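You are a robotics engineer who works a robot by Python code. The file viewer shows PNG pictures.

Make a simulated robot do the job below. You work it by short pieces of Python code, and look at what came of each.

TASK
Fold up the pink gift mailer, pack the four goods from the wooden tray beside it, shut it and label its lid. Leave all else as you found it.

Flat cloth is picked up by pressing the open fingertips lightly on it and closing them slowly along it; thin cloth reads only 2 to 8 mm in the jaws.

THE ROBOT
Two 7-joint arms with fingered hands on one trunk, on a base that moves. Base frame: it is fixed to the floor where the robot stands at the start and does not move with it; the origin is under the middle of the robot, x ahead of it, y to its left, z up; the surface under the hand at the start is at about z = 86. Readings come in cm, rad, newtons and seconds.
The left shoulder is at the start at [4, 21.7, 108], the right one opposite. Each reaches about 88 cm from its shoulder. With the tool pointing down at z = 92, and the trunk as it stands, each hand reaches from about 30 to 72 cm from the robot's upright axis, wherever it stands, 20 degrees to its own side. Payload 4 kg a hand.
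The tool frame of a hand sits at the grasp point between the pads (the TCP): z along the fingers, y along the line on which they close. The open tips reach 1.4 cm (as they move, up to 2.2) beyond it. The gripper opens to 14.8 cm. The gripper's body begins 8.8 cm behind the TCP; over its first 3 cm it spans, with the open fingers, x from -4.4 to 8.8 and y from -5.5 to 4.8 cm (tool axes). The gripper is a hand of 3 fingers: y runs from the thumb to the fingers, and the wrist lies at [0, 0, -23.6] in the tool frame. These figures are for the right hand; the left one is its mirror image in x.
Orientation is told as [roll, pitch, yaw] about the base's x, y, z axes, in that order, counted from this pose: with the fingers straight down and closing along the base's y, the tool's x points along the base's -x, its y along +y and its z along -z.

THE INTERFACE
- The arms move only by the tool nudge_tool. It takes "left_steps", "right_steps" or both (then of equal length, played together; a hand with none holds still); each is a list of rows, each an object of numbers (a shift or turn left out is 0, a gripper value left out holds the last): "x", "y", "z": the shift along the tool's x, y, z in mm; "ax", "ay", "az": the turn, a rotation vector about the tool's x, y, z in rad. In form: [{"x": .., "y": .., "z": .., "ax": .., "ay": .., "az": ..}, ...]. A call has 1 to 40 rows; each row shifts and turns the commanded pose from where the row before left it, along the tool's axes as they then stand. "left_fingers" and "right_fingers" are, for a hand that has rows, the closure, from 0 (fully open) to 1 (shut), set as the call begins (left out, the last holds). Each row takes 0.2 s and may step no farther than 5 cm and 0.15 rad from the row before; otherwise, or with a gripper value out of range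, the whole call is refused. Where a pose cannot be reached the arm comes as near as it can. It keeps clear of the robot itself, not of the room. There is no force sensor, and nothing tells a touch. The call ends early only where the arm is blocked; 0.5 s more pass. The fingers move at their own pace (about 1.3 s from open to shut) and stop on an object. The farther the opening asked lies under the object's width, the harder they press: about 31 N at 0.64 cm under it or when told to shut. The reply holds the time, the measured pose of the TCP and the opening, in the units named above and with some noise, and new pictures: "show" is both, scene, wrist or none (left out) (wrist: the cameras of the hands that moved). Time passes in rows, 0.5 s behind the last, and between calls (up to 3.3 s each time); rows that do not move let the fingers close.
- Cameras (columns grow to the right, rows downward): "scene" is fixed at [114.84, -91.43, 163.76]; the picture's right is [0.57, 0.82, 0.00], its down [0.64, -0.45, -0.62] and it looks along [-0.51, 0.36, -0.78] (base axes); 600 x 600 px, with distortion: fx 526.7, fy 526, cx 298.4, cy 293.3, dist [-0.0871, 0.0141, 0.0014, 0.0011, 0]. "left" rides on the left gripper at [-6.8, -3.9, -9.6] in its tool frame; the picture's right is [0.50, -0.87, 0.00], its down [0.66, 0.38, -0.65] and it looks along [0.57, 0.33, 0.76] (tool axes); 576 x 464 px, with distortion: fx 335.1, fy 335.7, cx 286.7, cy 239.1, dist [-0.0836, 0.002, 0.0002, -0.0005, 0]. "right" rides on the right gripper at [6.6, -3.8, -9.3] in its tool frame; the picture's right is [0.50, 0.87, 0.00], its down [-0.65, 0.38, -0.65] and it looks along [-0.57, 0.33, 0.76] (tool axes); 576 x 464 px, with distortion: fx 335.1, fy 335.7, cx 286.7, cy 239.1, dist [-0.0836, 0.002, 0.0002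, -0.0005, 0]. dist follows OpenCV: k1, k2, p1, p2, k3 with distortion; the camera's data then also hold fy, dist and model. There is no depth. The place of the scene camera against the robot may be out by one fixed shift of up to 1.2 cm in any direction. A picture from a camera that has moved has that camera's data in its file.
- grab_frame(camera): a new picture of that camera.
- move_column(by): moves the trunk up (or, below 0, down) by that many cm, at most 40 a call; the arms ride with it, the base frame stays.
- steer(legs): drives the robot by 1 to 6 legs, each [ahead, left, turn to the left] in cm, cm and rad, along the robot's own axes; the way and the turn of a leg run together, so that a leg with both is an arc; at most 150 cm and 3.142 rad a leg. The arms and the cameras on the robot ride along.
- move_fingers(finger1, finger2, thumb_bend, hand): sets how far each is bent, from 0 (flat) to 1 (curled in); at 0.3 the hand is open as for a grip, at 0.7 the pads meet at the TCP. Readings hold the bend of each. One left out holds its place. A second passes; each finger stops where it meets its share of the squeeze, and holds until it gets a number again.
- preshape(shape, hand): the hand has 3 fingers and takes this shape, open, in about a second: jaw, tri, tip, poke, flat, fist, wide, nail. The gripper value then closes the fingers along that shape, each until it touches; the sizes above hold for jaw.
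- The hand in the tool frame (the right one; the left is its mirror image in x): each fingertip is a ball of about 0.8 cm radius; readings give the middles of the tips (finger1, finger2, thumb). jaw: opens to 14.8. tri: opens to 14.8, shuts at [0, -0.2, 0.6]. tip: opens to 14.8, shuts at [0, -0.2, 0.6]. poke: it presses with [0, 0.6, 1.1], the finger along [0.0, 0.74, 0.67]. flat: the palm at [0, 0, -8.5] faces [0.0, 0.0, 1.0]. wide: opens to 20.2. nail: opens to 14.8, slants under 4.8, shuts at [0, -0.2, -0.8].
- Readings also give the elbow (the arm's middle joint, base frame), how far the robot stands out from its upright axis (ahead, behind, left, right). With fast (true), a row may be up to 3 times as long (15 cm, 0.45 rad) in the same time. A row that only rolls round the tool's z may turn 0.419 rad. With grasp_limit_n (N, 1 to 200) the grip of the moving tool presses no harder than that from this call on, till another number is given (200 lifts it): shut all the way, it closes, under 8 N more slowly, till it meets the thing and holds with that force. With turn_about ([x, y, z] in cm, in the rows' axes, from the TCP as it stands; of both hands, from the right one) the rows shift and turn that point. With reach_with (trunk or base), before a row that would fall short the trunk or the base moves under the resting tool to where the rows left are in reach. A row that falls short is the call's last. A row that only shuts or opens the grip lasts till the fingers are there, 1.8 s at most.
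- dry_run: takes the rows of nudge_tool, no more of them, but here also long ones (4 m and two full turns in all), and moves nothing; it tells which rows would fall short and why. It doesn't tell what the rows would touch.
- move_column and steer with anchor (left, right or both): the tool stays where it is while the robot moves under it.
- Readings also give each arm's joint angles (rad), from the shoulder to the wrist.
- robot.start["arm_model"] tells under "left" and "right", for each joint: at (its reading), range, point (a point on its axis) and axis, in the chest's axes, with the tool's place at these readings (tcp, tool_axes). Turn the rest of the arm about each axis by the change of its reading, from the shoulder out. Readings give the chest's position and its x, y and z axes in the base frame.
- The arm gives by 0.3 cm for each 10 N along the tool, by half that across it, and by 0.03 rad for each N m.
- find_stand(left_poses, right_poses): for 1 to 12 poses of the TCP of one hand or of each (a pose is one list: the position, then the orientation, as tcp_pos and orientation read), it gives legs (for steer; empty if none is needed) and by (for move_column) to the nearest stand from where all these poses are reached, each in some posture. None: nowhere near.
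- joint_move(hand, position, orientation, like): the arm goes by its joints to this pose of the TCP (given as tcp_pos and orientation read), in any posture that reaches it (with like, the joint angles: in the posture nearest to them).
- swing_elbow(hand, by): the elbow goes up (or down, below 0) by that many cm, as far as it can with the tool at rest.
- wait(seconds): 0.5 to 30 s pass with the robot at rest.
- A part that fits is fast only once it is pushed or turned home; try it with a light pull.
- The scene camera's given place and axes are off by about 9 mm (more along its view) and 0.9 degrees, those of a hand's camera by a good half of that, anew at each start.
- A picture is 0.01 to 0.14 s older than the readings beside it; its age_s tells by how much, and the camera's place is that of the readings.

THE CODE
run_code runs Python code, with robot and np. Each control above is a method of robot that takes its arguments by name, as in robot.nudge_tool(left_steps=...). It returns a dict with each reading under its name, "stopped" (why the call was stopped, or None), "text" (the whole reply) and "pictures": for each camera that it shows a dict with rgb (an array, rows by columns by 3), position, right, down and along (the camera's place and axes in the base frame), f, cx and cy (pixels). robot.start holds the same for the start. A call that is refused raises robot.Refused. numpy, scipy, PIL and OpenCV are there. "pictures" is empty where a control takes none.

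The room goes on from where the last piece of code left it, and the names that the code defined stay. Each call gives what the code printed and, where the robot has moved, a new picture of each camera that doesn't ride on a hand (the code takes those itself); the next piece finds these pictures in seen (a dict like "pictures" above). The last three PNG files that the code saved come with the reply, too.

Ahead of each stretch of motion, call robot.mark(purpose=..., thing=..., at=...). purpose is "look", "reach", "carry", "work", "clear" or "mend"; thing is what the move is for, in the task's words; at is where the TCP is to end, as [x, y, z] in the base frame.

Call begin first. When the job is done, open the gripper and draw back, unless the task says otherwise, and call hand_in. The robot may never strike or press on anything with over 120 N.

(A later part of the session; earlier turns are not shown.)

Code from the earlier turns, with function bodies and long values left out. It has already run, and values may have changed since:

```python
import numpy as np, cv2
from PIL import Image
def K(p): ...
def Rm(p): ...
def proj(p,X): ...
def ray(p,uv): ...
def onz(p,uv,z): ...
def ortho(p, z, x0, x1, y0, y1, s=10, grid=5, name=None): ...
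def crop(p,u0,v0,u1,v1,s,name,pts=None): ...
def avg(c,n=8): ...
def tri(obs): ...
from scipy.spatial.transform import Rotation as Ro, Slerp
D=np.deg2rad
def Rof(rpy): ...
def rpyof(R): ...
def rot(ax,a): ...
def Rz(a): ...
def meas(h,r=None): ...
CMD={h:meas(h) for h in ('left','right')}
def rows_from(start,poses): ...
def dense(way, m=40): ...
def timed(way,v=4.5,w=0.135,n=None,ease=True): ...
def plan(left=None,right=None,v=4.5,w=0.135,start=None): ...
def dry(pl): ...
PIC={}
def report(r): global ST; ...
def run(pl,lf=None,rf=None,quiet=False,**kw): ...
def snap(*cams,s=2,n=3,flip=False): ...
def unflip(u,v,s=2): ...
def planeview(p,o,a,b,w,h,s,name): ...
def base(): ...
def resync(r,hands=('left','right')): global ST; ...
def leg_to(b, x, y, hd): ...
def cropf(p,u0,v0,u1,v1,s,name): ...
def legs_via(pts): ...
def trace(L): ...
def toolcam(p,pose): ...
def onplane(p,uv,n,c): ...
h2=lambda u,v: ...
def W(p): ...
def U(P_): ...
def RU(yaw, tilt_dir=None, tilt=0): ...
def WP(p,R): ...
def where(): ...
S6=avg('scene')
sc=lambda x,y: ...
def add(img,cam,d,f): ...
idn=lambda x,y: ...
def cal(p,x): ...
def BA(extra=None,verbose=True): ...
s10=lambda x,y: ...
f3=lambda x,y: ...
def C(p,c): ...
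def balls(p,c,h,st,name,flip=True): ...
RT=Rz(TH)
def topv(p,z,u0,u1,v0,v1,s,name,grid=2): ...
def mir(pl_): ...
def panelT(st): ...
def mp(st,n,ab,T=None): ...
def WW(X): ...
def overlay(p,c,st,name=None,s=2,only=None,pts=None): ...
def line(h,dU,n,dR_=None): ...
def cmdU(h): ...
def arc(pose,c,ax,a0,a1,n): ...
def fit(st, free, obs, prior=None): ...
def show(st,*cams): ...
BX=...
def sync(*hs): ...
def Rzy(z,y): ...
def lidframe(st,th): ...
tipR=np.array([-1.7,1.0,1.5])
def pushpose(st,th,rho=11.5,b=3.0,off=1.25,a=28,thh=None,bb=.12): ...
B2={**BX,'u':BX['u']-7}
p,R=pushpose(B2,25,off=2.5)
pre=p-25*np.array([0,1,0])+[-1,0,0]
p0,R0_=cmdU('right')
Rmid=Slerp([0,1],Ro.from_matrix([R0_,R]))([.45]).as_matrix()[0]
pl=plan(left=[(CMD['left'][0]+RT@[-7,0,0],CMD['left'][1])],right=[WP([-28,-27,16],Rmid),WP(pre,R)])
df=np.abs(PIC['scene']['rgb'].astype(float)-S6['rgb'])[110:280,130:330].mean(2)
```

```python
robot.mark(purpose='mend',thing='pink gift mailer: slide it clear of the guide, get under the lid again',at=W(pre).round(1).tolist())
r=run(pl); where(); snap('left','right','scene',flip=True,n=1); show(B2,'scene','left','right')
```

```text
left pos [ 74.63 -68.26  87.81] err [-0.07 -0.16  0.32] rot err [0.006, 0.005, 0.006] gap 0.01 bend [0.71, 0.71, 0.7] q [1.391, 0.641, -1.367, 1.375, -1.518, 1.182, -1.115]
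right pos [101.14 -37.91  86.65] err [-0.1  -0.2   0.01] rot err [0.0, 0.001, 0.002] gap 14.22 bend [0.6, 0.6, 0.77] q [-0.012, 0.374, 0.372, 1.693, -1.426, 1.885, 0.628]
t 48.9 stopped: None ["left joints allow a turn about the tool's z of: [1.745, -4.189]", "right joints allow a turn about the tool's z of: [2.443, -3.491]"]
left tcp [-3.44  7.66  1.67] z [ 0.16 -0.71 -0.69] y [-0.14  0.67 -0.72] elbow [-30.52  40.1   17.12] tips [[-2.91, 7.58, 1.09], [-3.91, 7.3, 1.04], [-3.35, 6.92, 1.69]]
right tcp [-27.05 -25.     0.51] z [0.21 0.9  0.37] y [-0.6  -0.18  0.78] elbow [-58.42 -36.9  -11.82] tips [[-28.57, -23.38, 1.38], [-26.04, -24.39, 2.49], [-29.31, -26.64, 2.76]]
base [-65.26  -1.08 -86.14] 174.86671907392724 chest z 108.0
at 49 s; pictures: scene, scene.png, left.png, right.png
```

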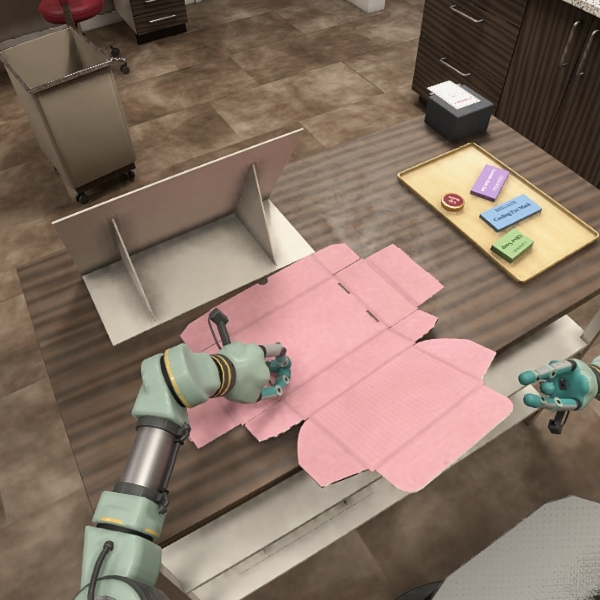

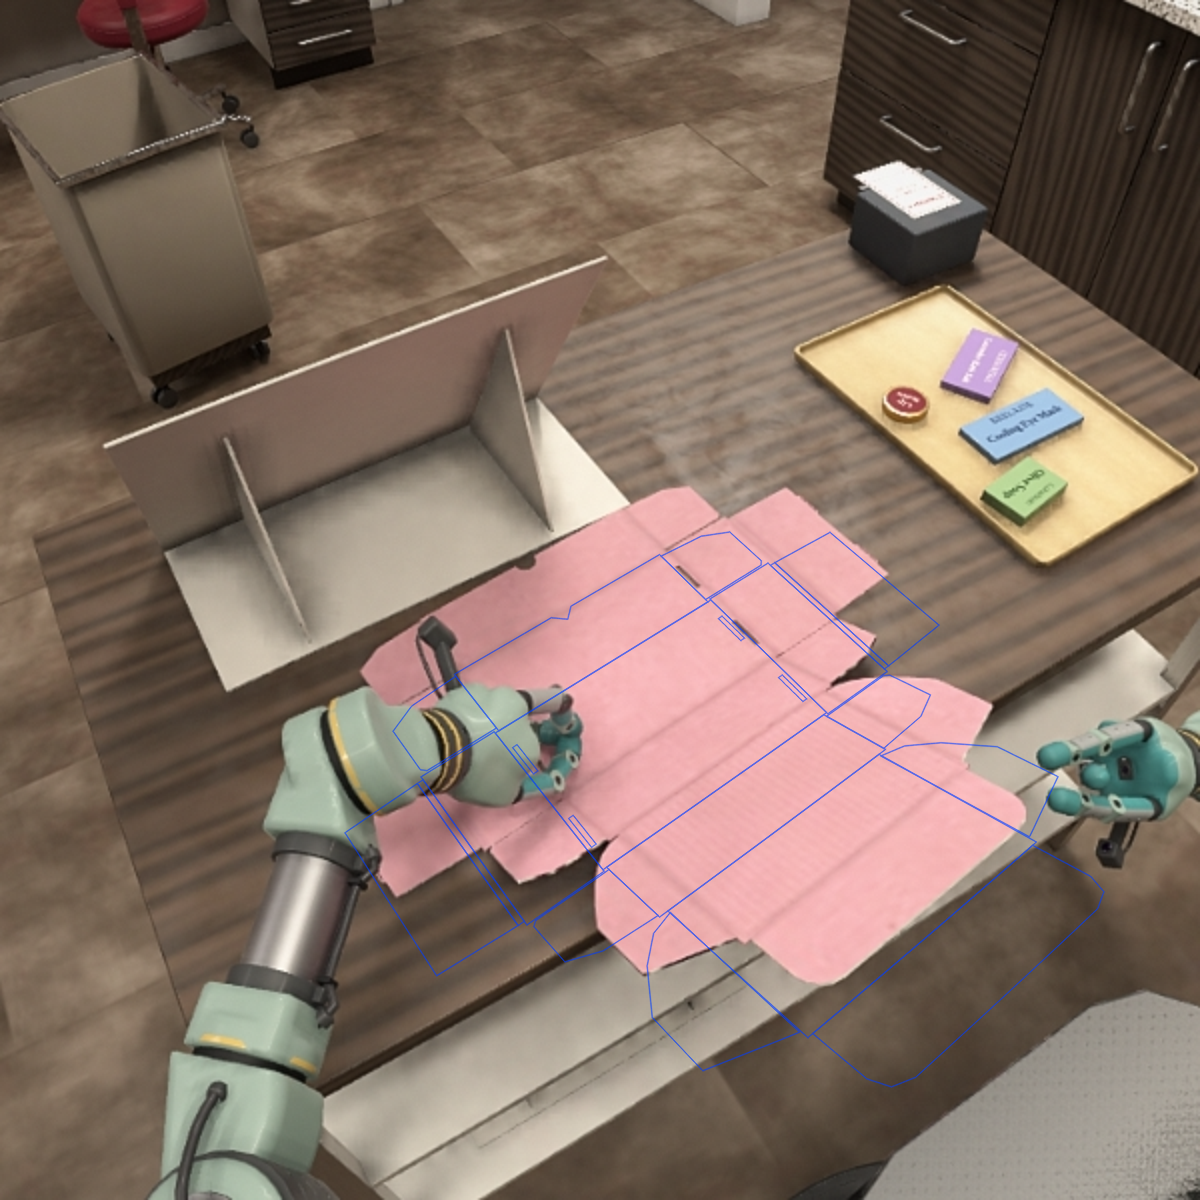

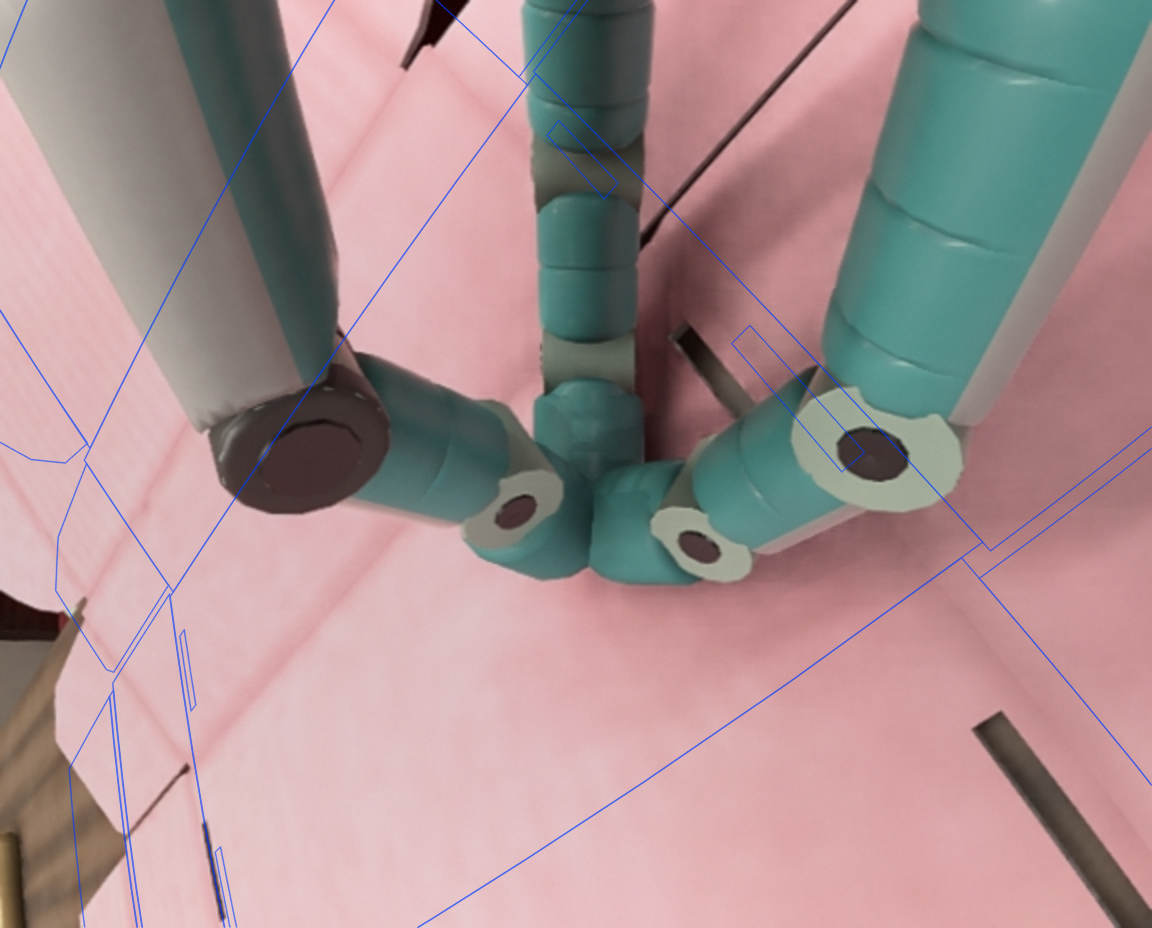

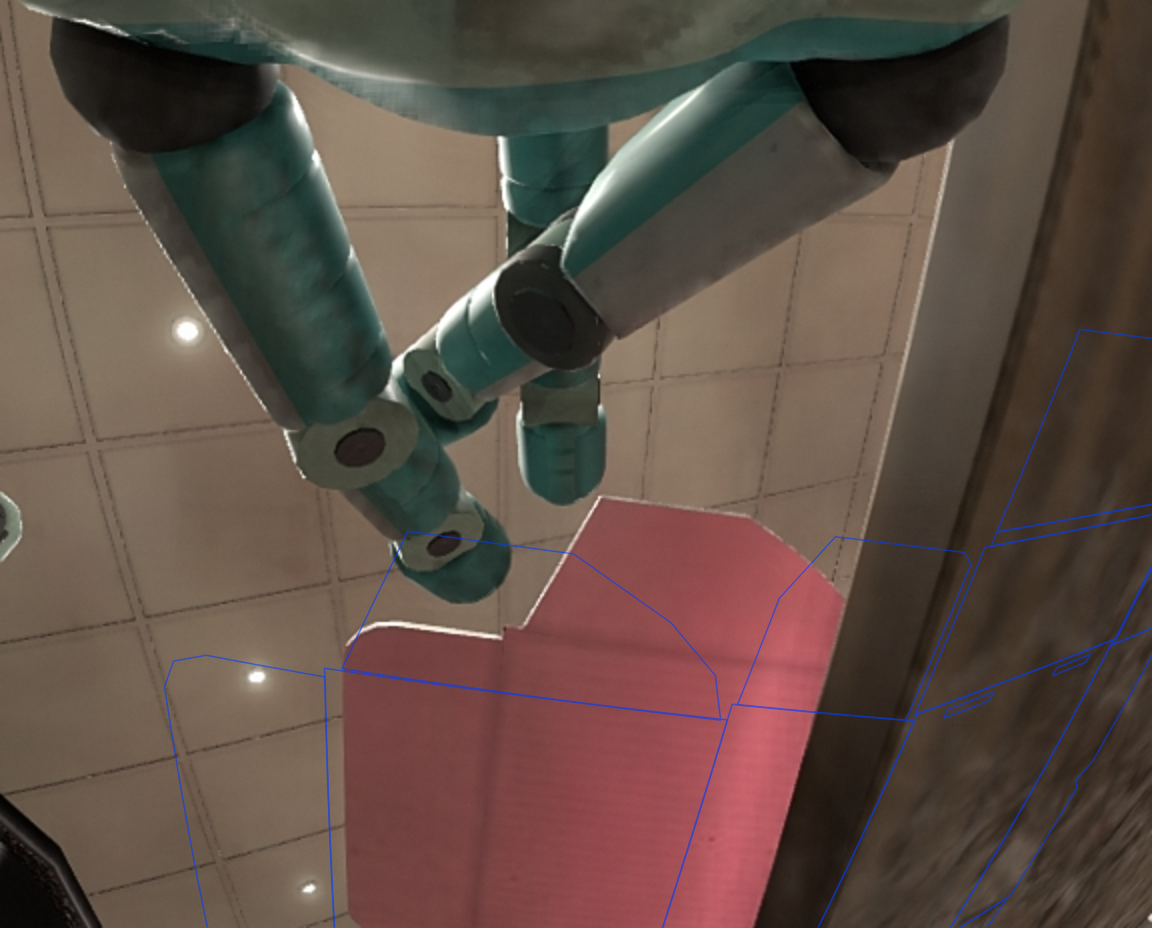

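```python
sync('right')
def bxp(st,a,b,z=0): return np.array([st['u'],st['v'],z])+Rz(D(st['yaw']))@[a,b,0]
pL,RL=cmdU('left'); hold=bxp(BX,0,22.6,1.1); print(hold)
p,R=pushpose(BX,25,rho=16.5,b=6.5,off=2.6); print(p,R[:,2],p-23.6*R[:,2])
pl=plan(left=[WP(pL+[0,.5,2.0],RL),WP(hold+[0,-1,2.4],RL),WP(hold+[0,0,1.1],RL)],right=[WP([p[0]-.5,-12,p[2]-.8],R),WP(p,R)])
pl['left']+=[WP(hold+[0,0,.5],RL),WP(hold,RL)]; pl['right']+=[pl['right'][-1]]*2
fold=[WP(*pushpose(BX,t,rho=16.3,b=6.5,thh=25+(t-25)*.8)) for t in np.arange(27,143,7.2)]
print(len(pl['left'])); d=dry(pl); d=dry({'right':pl['right']+fold})
```

```text
[-1.19 21.85  1.1 ]
[-24.05   2.79   2.52] [0.21 0.9  0.37] [-28.99 -18.55  -6.26]
10
every row is in reach
left fingertips at the last pose, as now bent (base frame): [[70.6, -82.2, 86.6], [71.6, -82.1, 86.6], [71.1, -81.6, 87.2]]
right fingertips at the last pose, as now bent (base frame): [[96.9, -67.0, 89.6], [94.5, -65.8, 90.6], [98.0, -63.8, 90.9]]
every row is in reach
right fingertips at the last pose, as now bent (base frame): [[67.5, -67.4, 99.7], [66.6, -66.2, 97.3], [66.1, -64.3, 100.7]]
at 49 s; pictures: scene
```

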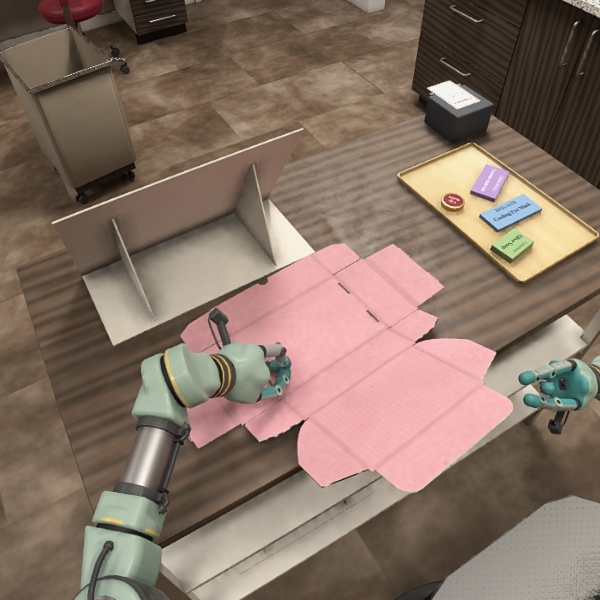

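```python
robot.mark(purpose='work',thing='pink gift mailer: crease the back wall well past upright',at=fold[-1][0].round(1).tolist())
k=11
pl2={'left':pl['left']+[pl['left'][-1]]*k,'right':pl['right']+fold[:k]}
r=run(pl2); where(); snap('left','right','scene',flip=True,n=1); show({**BX,'B':94,'lid':9},'scene','left','right')
```

```text
left pos [ 71.23 -82.55  87.78] err [ 0.15 -0.37  0.54] rot err [0.008, 0.002, 0.006] gap 0.01 bend [0.71, 0.71, 0.7] q [1.407, 0.759, -1.358, 1.061, -1.407, 1.464, -1.62]
right pos [ 79.64 -65.65 102.34] err [ 0.04 -0.11  0.01] rot err [-0.0, -0.0, -0.003] gap 14.22 bend [0.6, 0.61, 0.77] q [1.515, 0.648, -1.616, 1.862, 0.084, -0.054, 1.82]
t 55.2 stopped: None ["left joints allow a turn about the tool's z of: [1.222, -4.712]", "right joints allow a turn about the tool's z of: [2.618, -6.283]"]
left tcp [-1.37 22.2   1.64] z [ 0.16 -0.71 -0.69] y [-0.15  0.67 -0.72] elbow [-33.    43.76  17.89] tips [[-0.89, 22.16, 1.09], [-1.85, 21.84, 1.02], [-1.28, 21.46, 1.67]]
right tcp [-8.19  4.6  16.2 ] z [ 0.38  0.92 -0.07] y [ 0.36 -0.08  0.93] elbow [-29.7  -42.19  19.92] tips [[-8.31, 6.37, 17.79], [-5.89, 5.27, 16.19], [-7.35, 3.3, 19.44]]
base [-65.26  -1.08 -86.14] 174.86671907392724 chest z 107.99
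at 55 s; pictures: scene, scene.png, left.png, right.png
```

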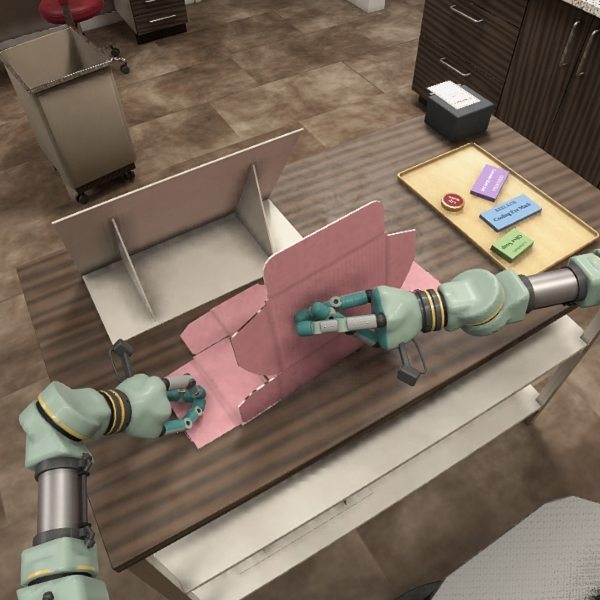

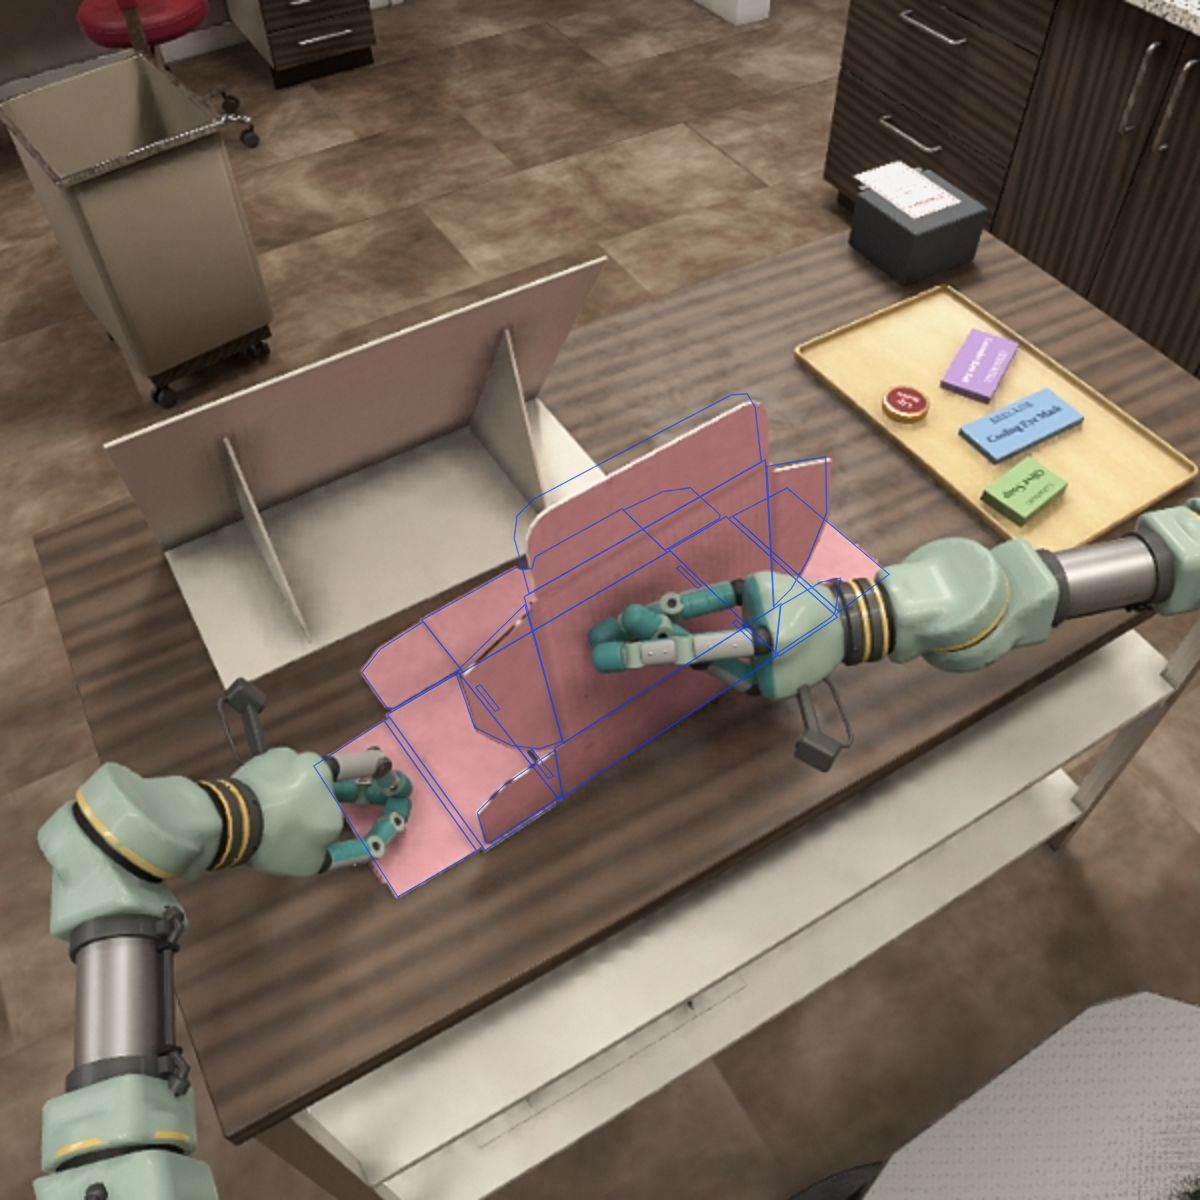

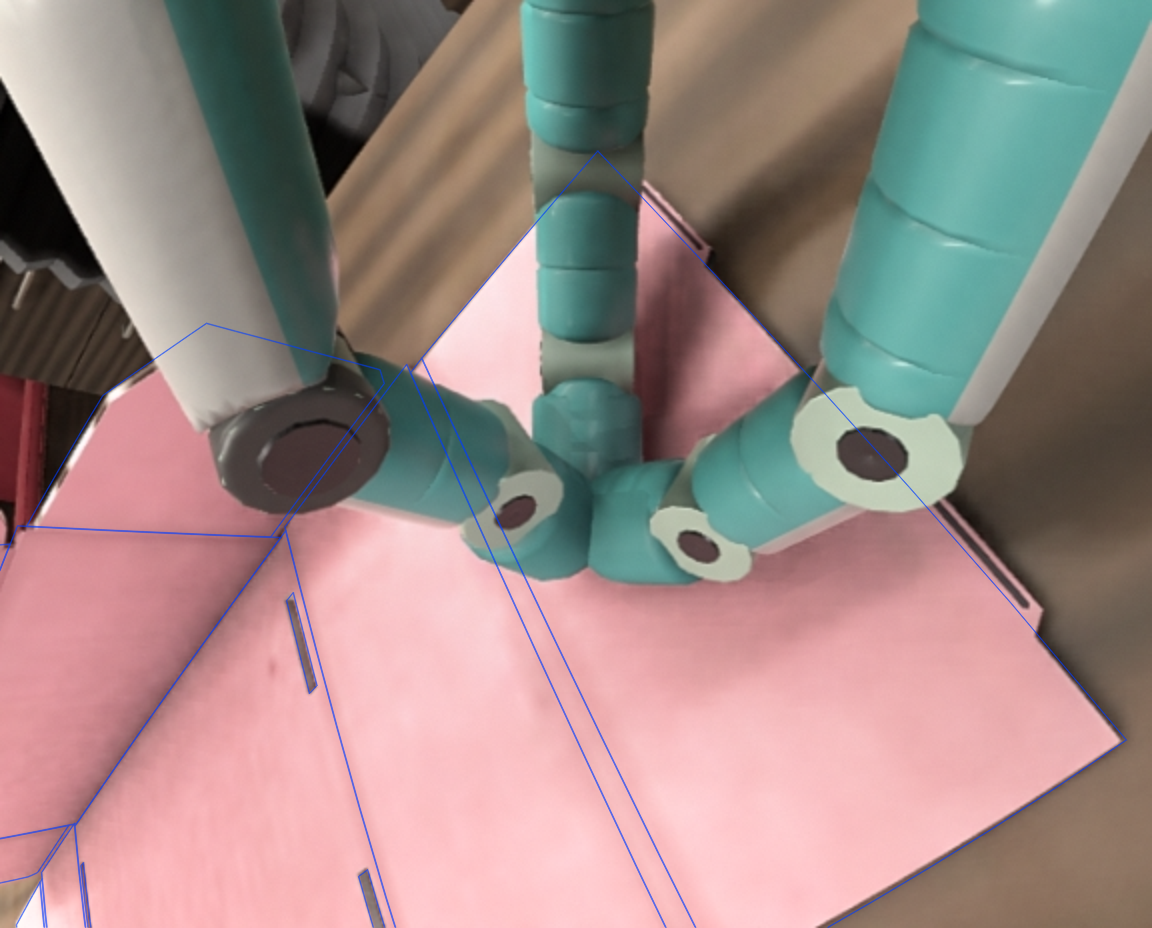

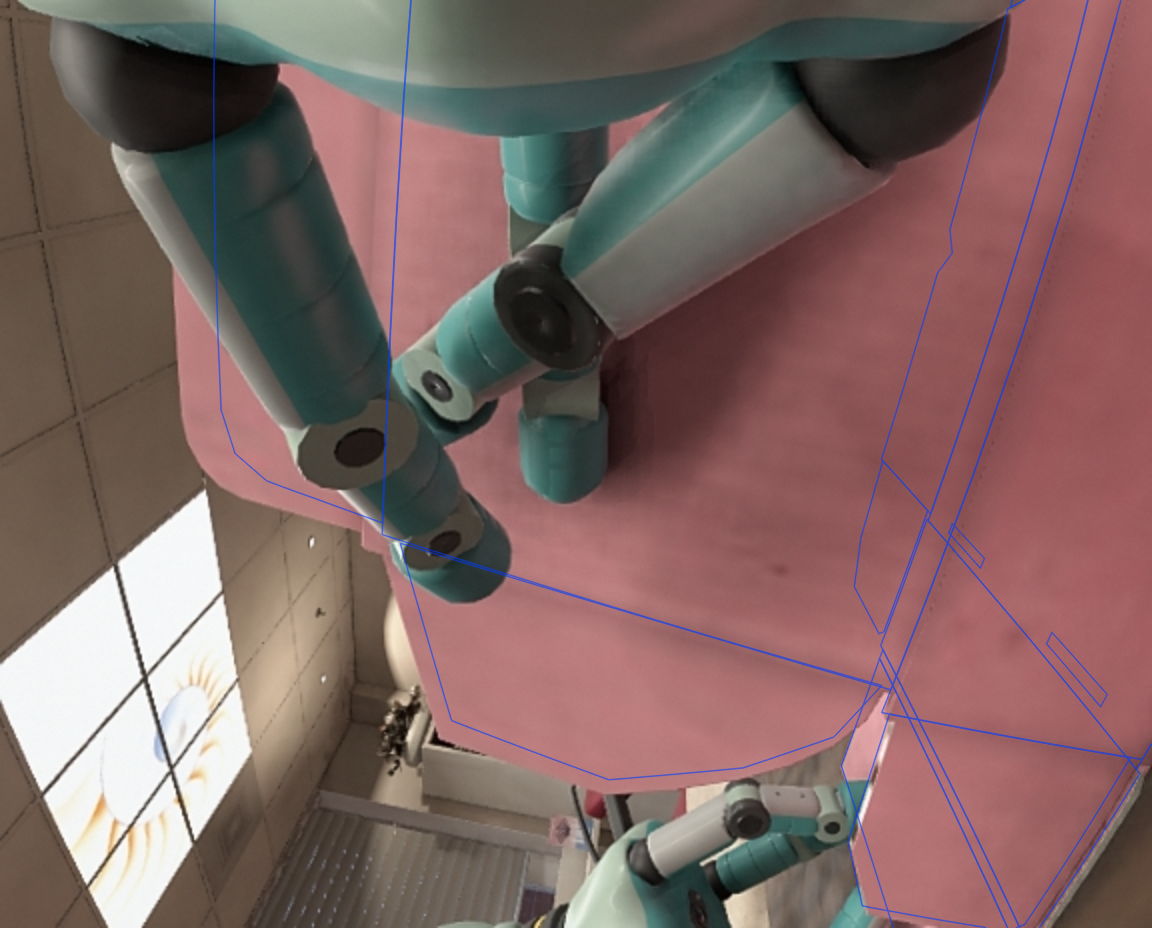

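```python
fold2=[WP(*pushpose(BX,t,rho=16.3,b=6.5,thh=25+(t-25)*.8)) for t in np.linspace(99,143,7)[1:]]
r=run({'right':fold2}); where(); snap('left','right','scene',flip=True,n=1); show({**BX,'B':138,'lid':7,'tuck':0},'scene','left','right')
```

```text
left pos [ 71.23 -82.55  87.78] err [ 0.15 -0.37  0.54] rot err [0.008, 0.001, 0.006] gap 0.01 bend [0.71, 0.71, 0.7] q [1.403, 0.759, -1.358, 1.061, -1.407, 1.461, -1.62]
right pos [ 68.3  -65.61  98.31] err [-0.03  0.1   0.03] rot err [-0.003, -0.004, 0.003] gap 14.22 bend [0.6, 0.6, 0.77] q [1.78, 0.297, -2.115, 1.108, 0.119, 0.668, 2.257]
t 57.0 stopped: None ["right joints allow a turn about the tool's z of: [1.047, -5.934]"]
left tcp [-1.37 22.2   1.64] z [ 0.16 -0.71 -0.69] y [-0.15  0.67 -0.72] elbow [-33.03  43.49  17.91] tips [[-0.89, 22.16, 1.09], [-1.85, 21.84, 1.02], [-1.28, 21.46, 1.67]]
right tcp [ 3.1   5.6  12.17] z [ 0.25  0.91 -0.33] y [ 0.83 -0.03  0.55] elbow [-25.32 -30.69  28.04] tips [[3.88, 7.47, 13.43], [4.84, 6.34, 10.99], [5.69, 4.49, 14.4]]
base [-65.26  -1.08 -86.14] 174.86671907392724 chest z 108.29
at 57 s; pictures: scene, scene.png, left.png, right.png
```

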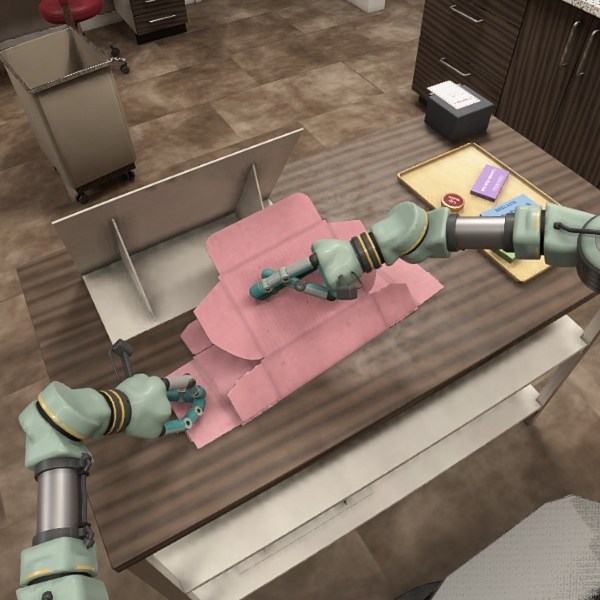

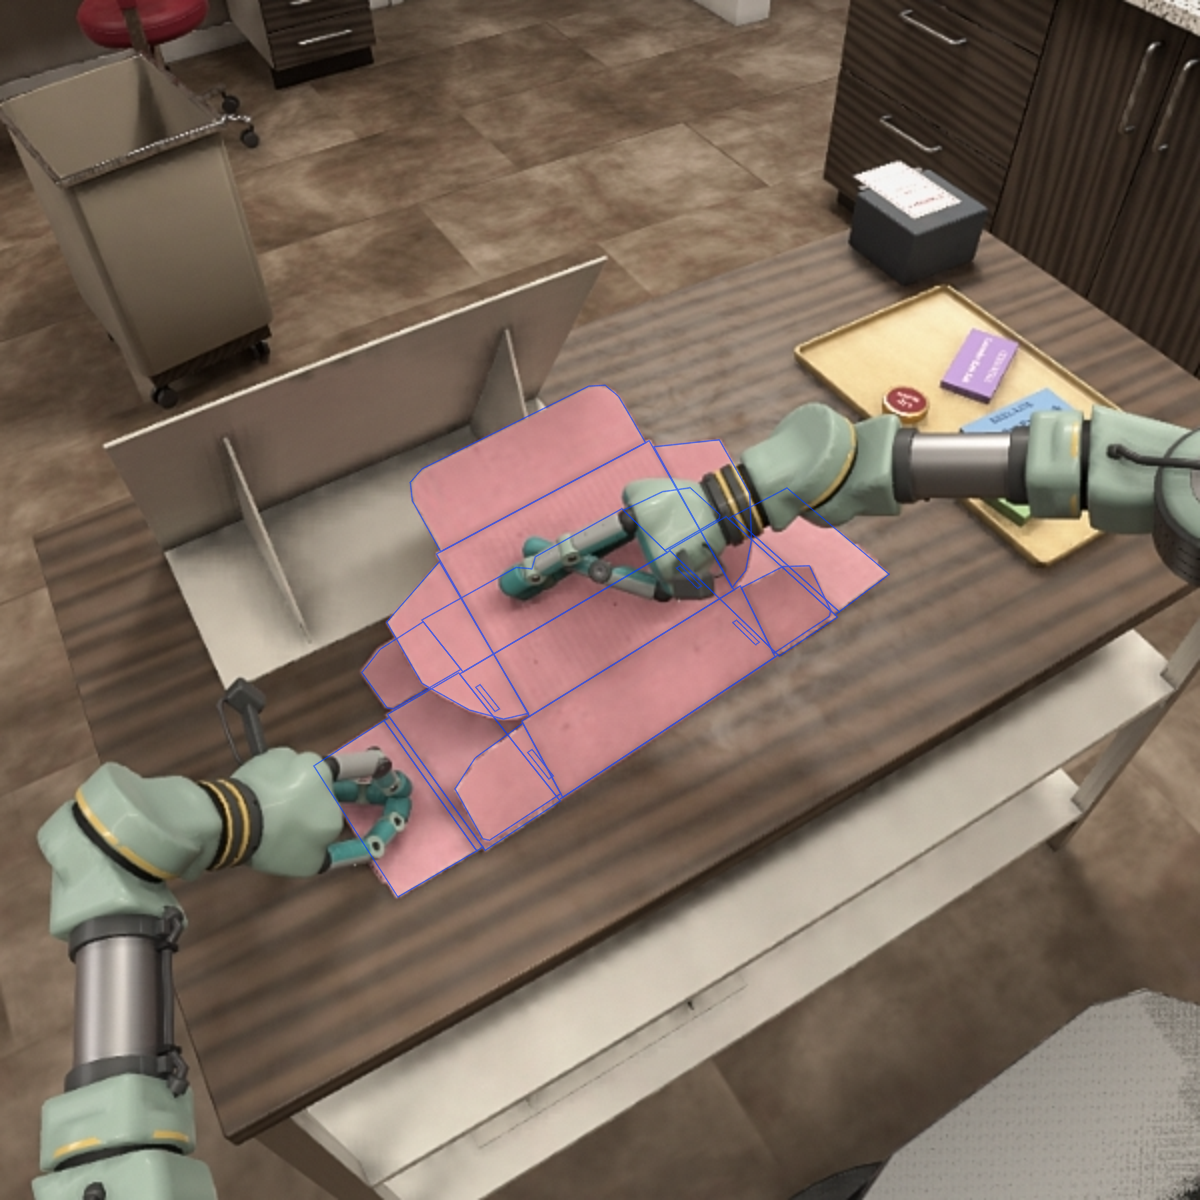

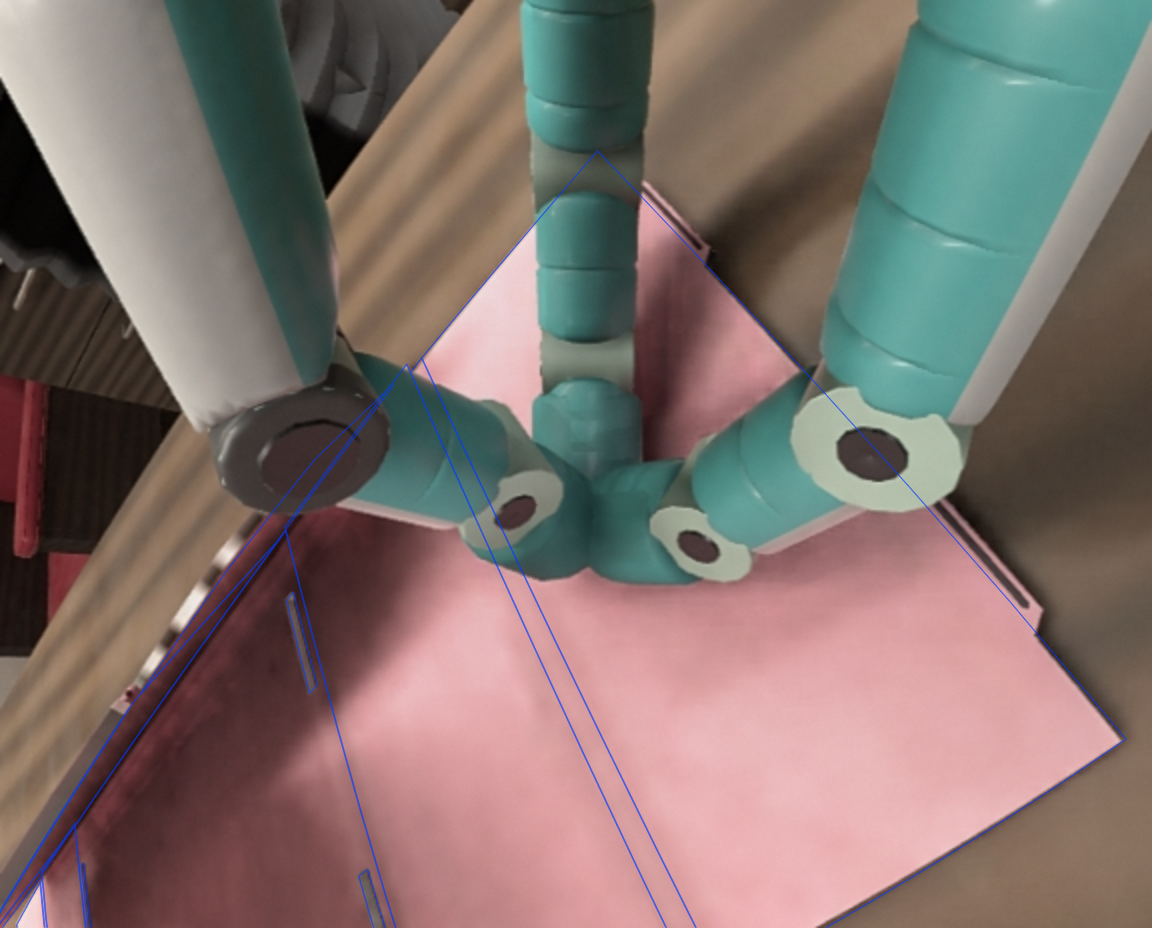

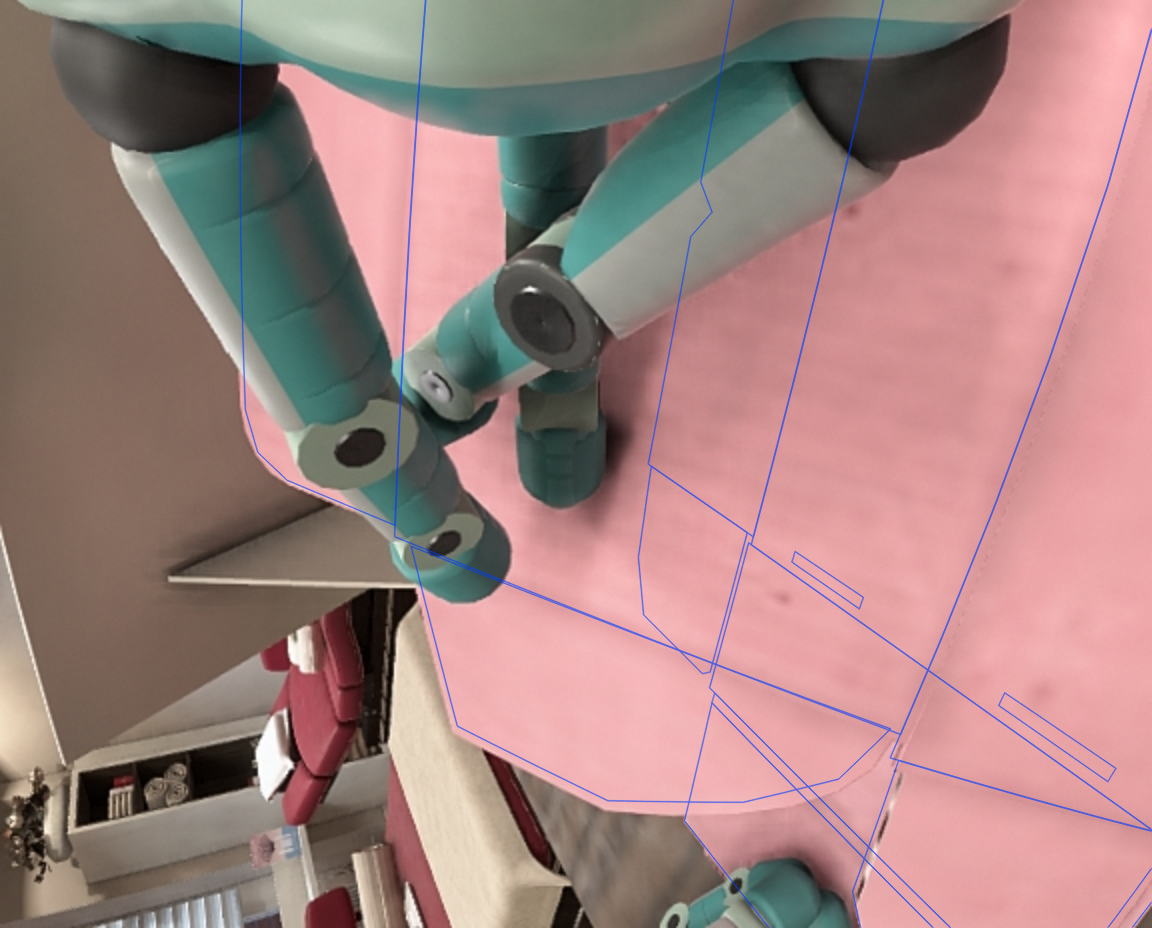

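```python
robot.mark(purpose='clear',thing='lid of the mailer',at=W(pushpose(BX,72,rho=16.3,b=4)[0]).round(1).tolist())
back=[WP(*pushpose(BX,t,rho=16.3,b=b_,thh=25+(t-25)*.8)) for t,b_ in zip(np.linspace(143,72,10)[1:],[6.5]*7+[5.5,4])]
r=run({'right':back}); where(); snap('left','right','scene',flip=True,n=1); show({**BX,'B':88,'lid':0,'tuck':0},'scene','left','right')
```

```text
left pos [ 71.23 -82.55  87.78] err [ 0.15 -0.37  0.54] rot err [0.008, 0.004, 0.006] gap 0.01 bend [0.71, 0.71, 0.7] q [1.403, 0.757, -1.358, 1.058, -1.407, 1.463, -1.621]
right pos [ 86.75 -62.75 100.34] err [-0.1   0.18  0.07] rot err [0.003, 0.003, -0.006] gap 14.22 bend [0.6, 0.6, 0.77] q [1.086, 0.775, -1.288, 2.103, -0.264, -0.094, 1.578]
t 59.5 stopped: None ["right joints allow a turn about the tool's z of: [2.967, -6.283]"]
left tcp [-1.37 22.2   1.64] z [ 0.16 -0.71 -0.69] y [-0.15  0.67 -0.72] elbow [-33.03  43.49  17.91] tips [[-0.89, 22.16, 1.09], [-1.84, 21.84, 1.02], [-1.28, 21.46, 1.67]]
right tcp [-15.     1.06  14.2 ] z [0.38 0.92 0.11] y [-0.01 -0.11  0.99] elbow [-35.41 -45.91   9.96] tips [[-15.71, 2.77, 15.7], [-13.09, 1.77, 15.09], [-15.41, -0.36, 17.47]]
base [-65.26  -1.08 -86.14] 174.86671907392724 chest z 108.29
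at 59 s; pictures: scene, scene.png, left.png, right.png
```

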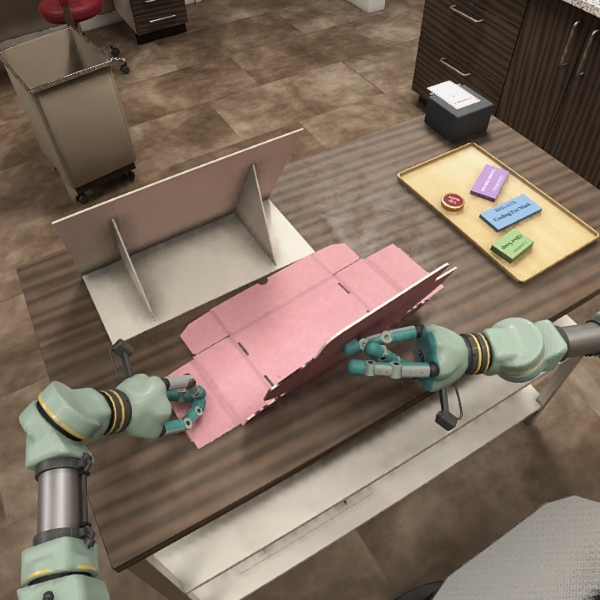

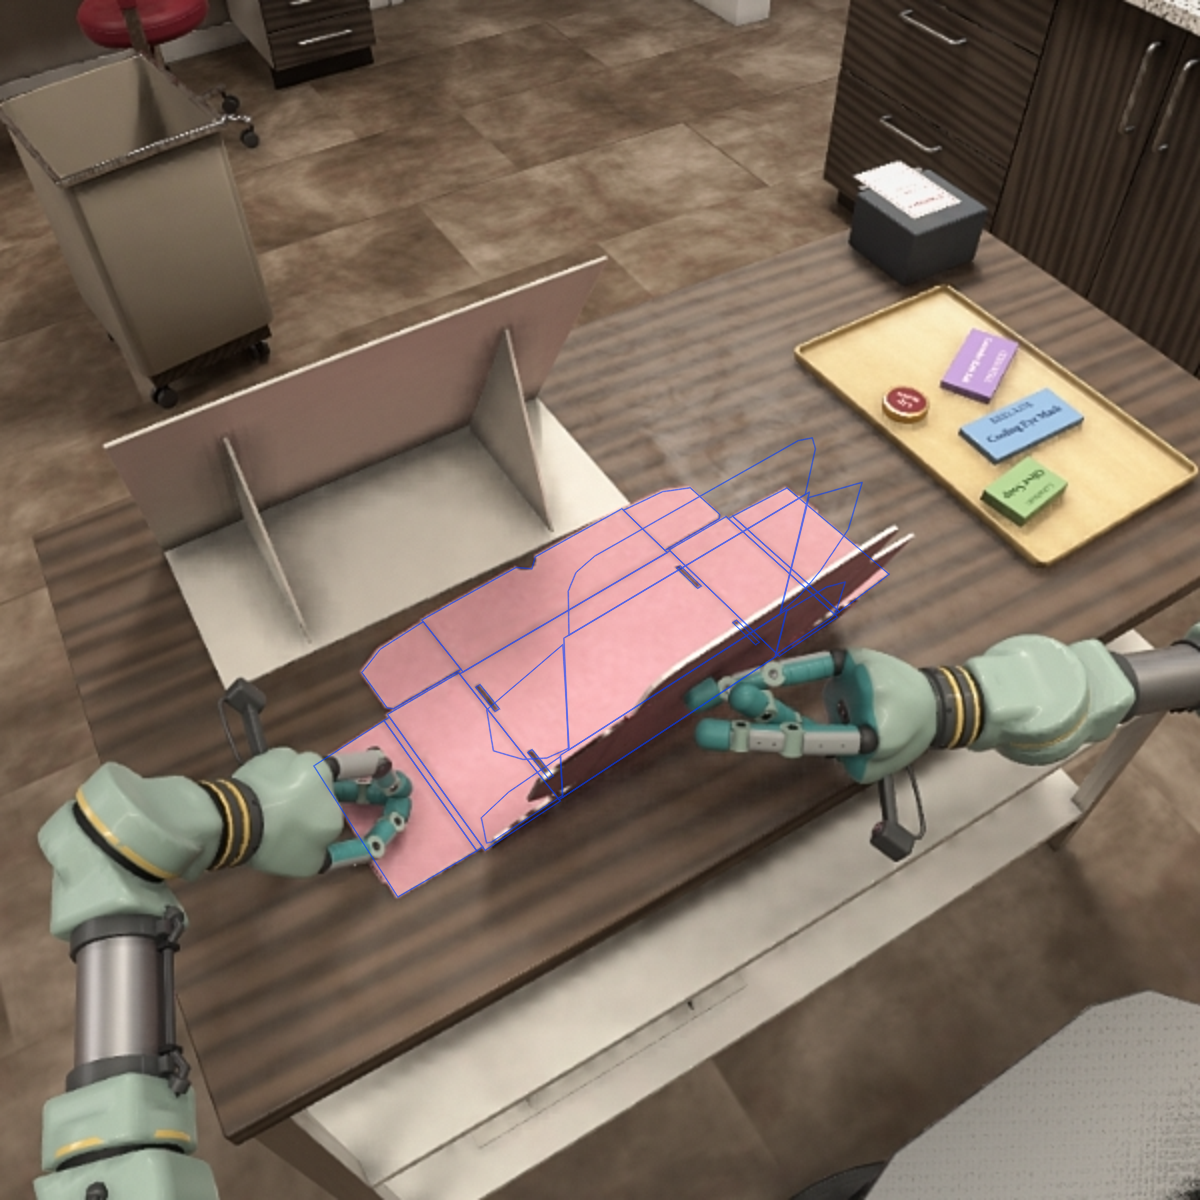

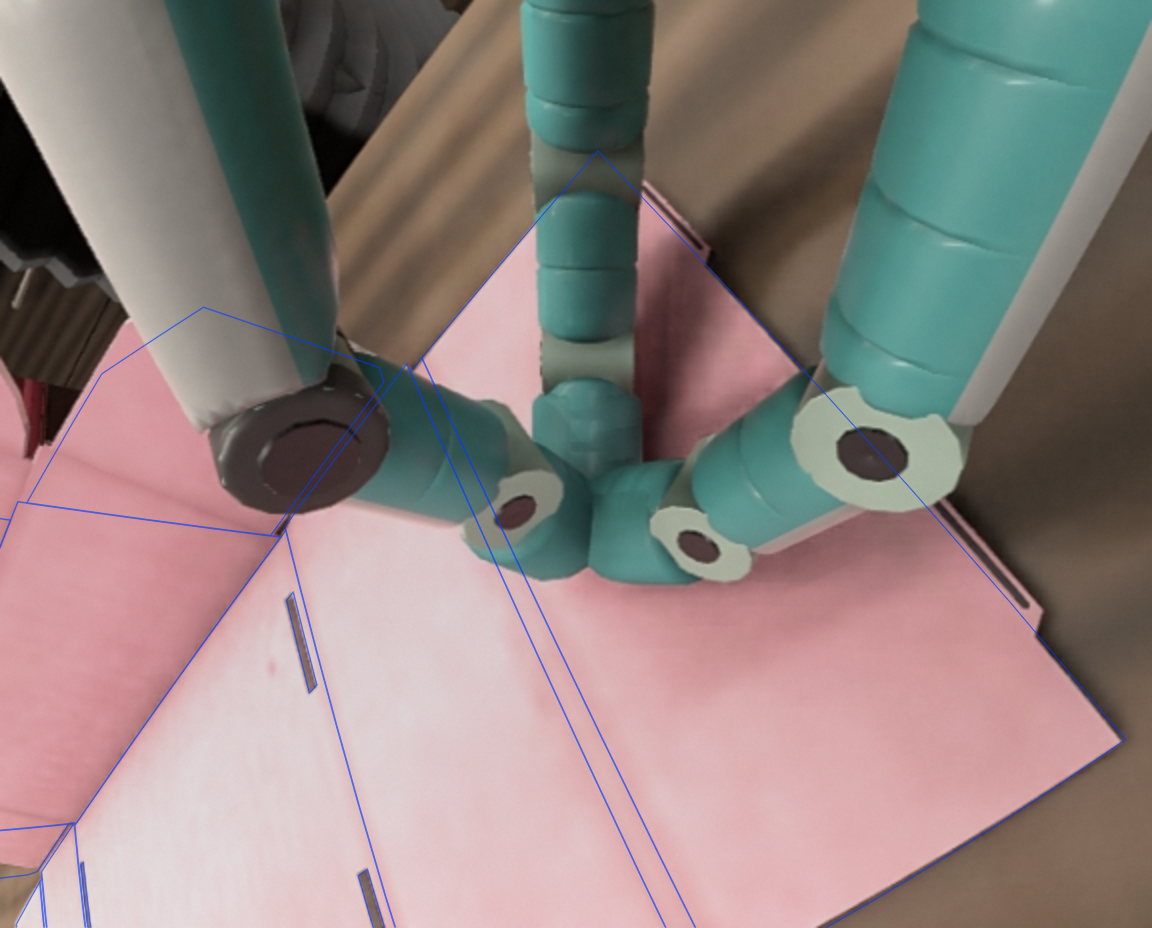

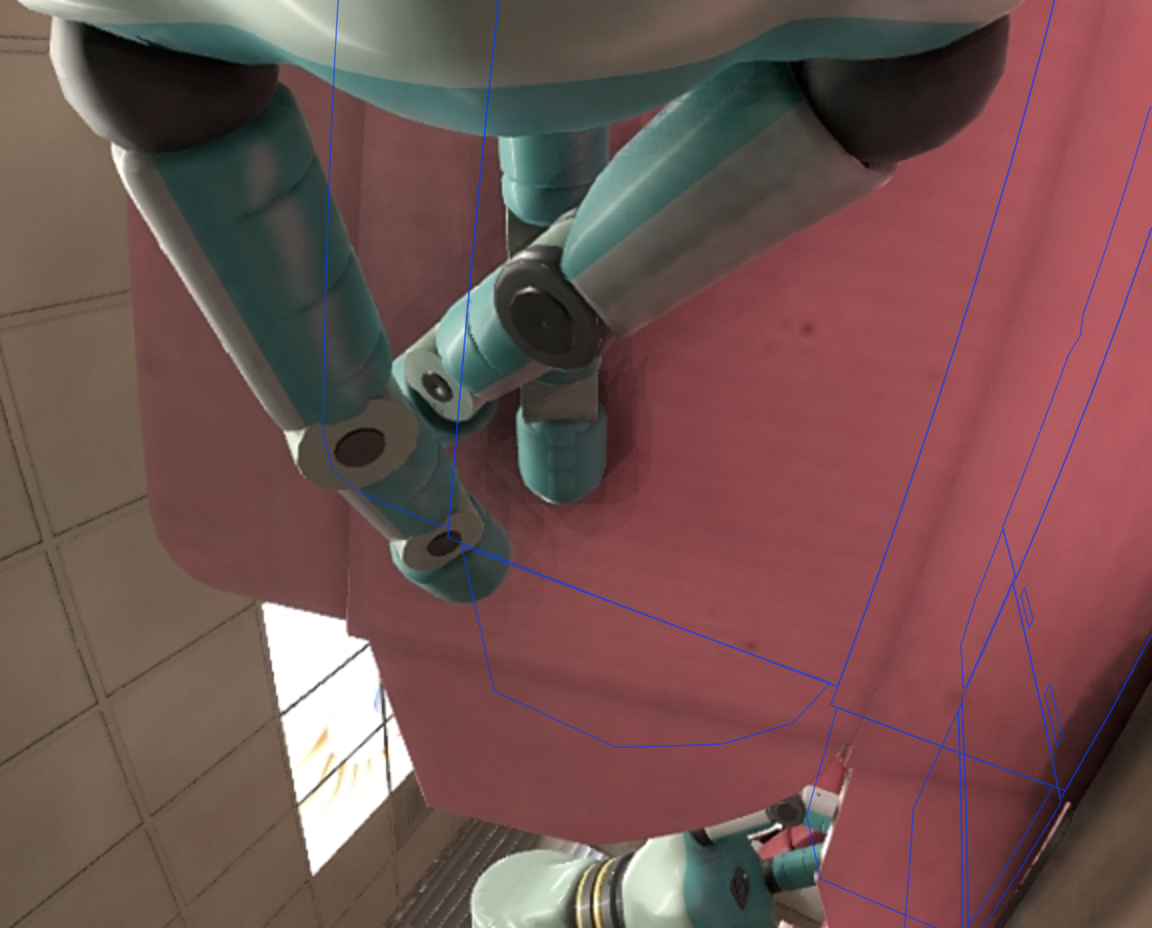

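```python
B3=fit({**BX,'B':70,'lid':0,'tuck':0},['B','lid'],[
 ('right','fP',(-26.9,16.9),(428,805)),('right','lid',(-29.75,10.75),(347,634)),('right','eBP',(-13,18.75),(818,875)),('right','B',(-14.8,11.5),(852,768)),
 ('left','B',(-14.8,11.5),(38,448)),('left','eBP',(-14.25,16.2),(126,322)),('scene','fM',(-26.9,-16.9),(913,535)),('scene','tuck',(-35.8,-9.7),(896,527))])
show(B3,'scene','left','right')
```

```text
{'B': (69.67, 1.26), 'lid': (1.36, 1.83)}
res [ 2.6  1.4 13.8  5.6  1.9  1.9  0.9  1.1]
at 59 s; pictures: scene.png, left.png, right.png
```

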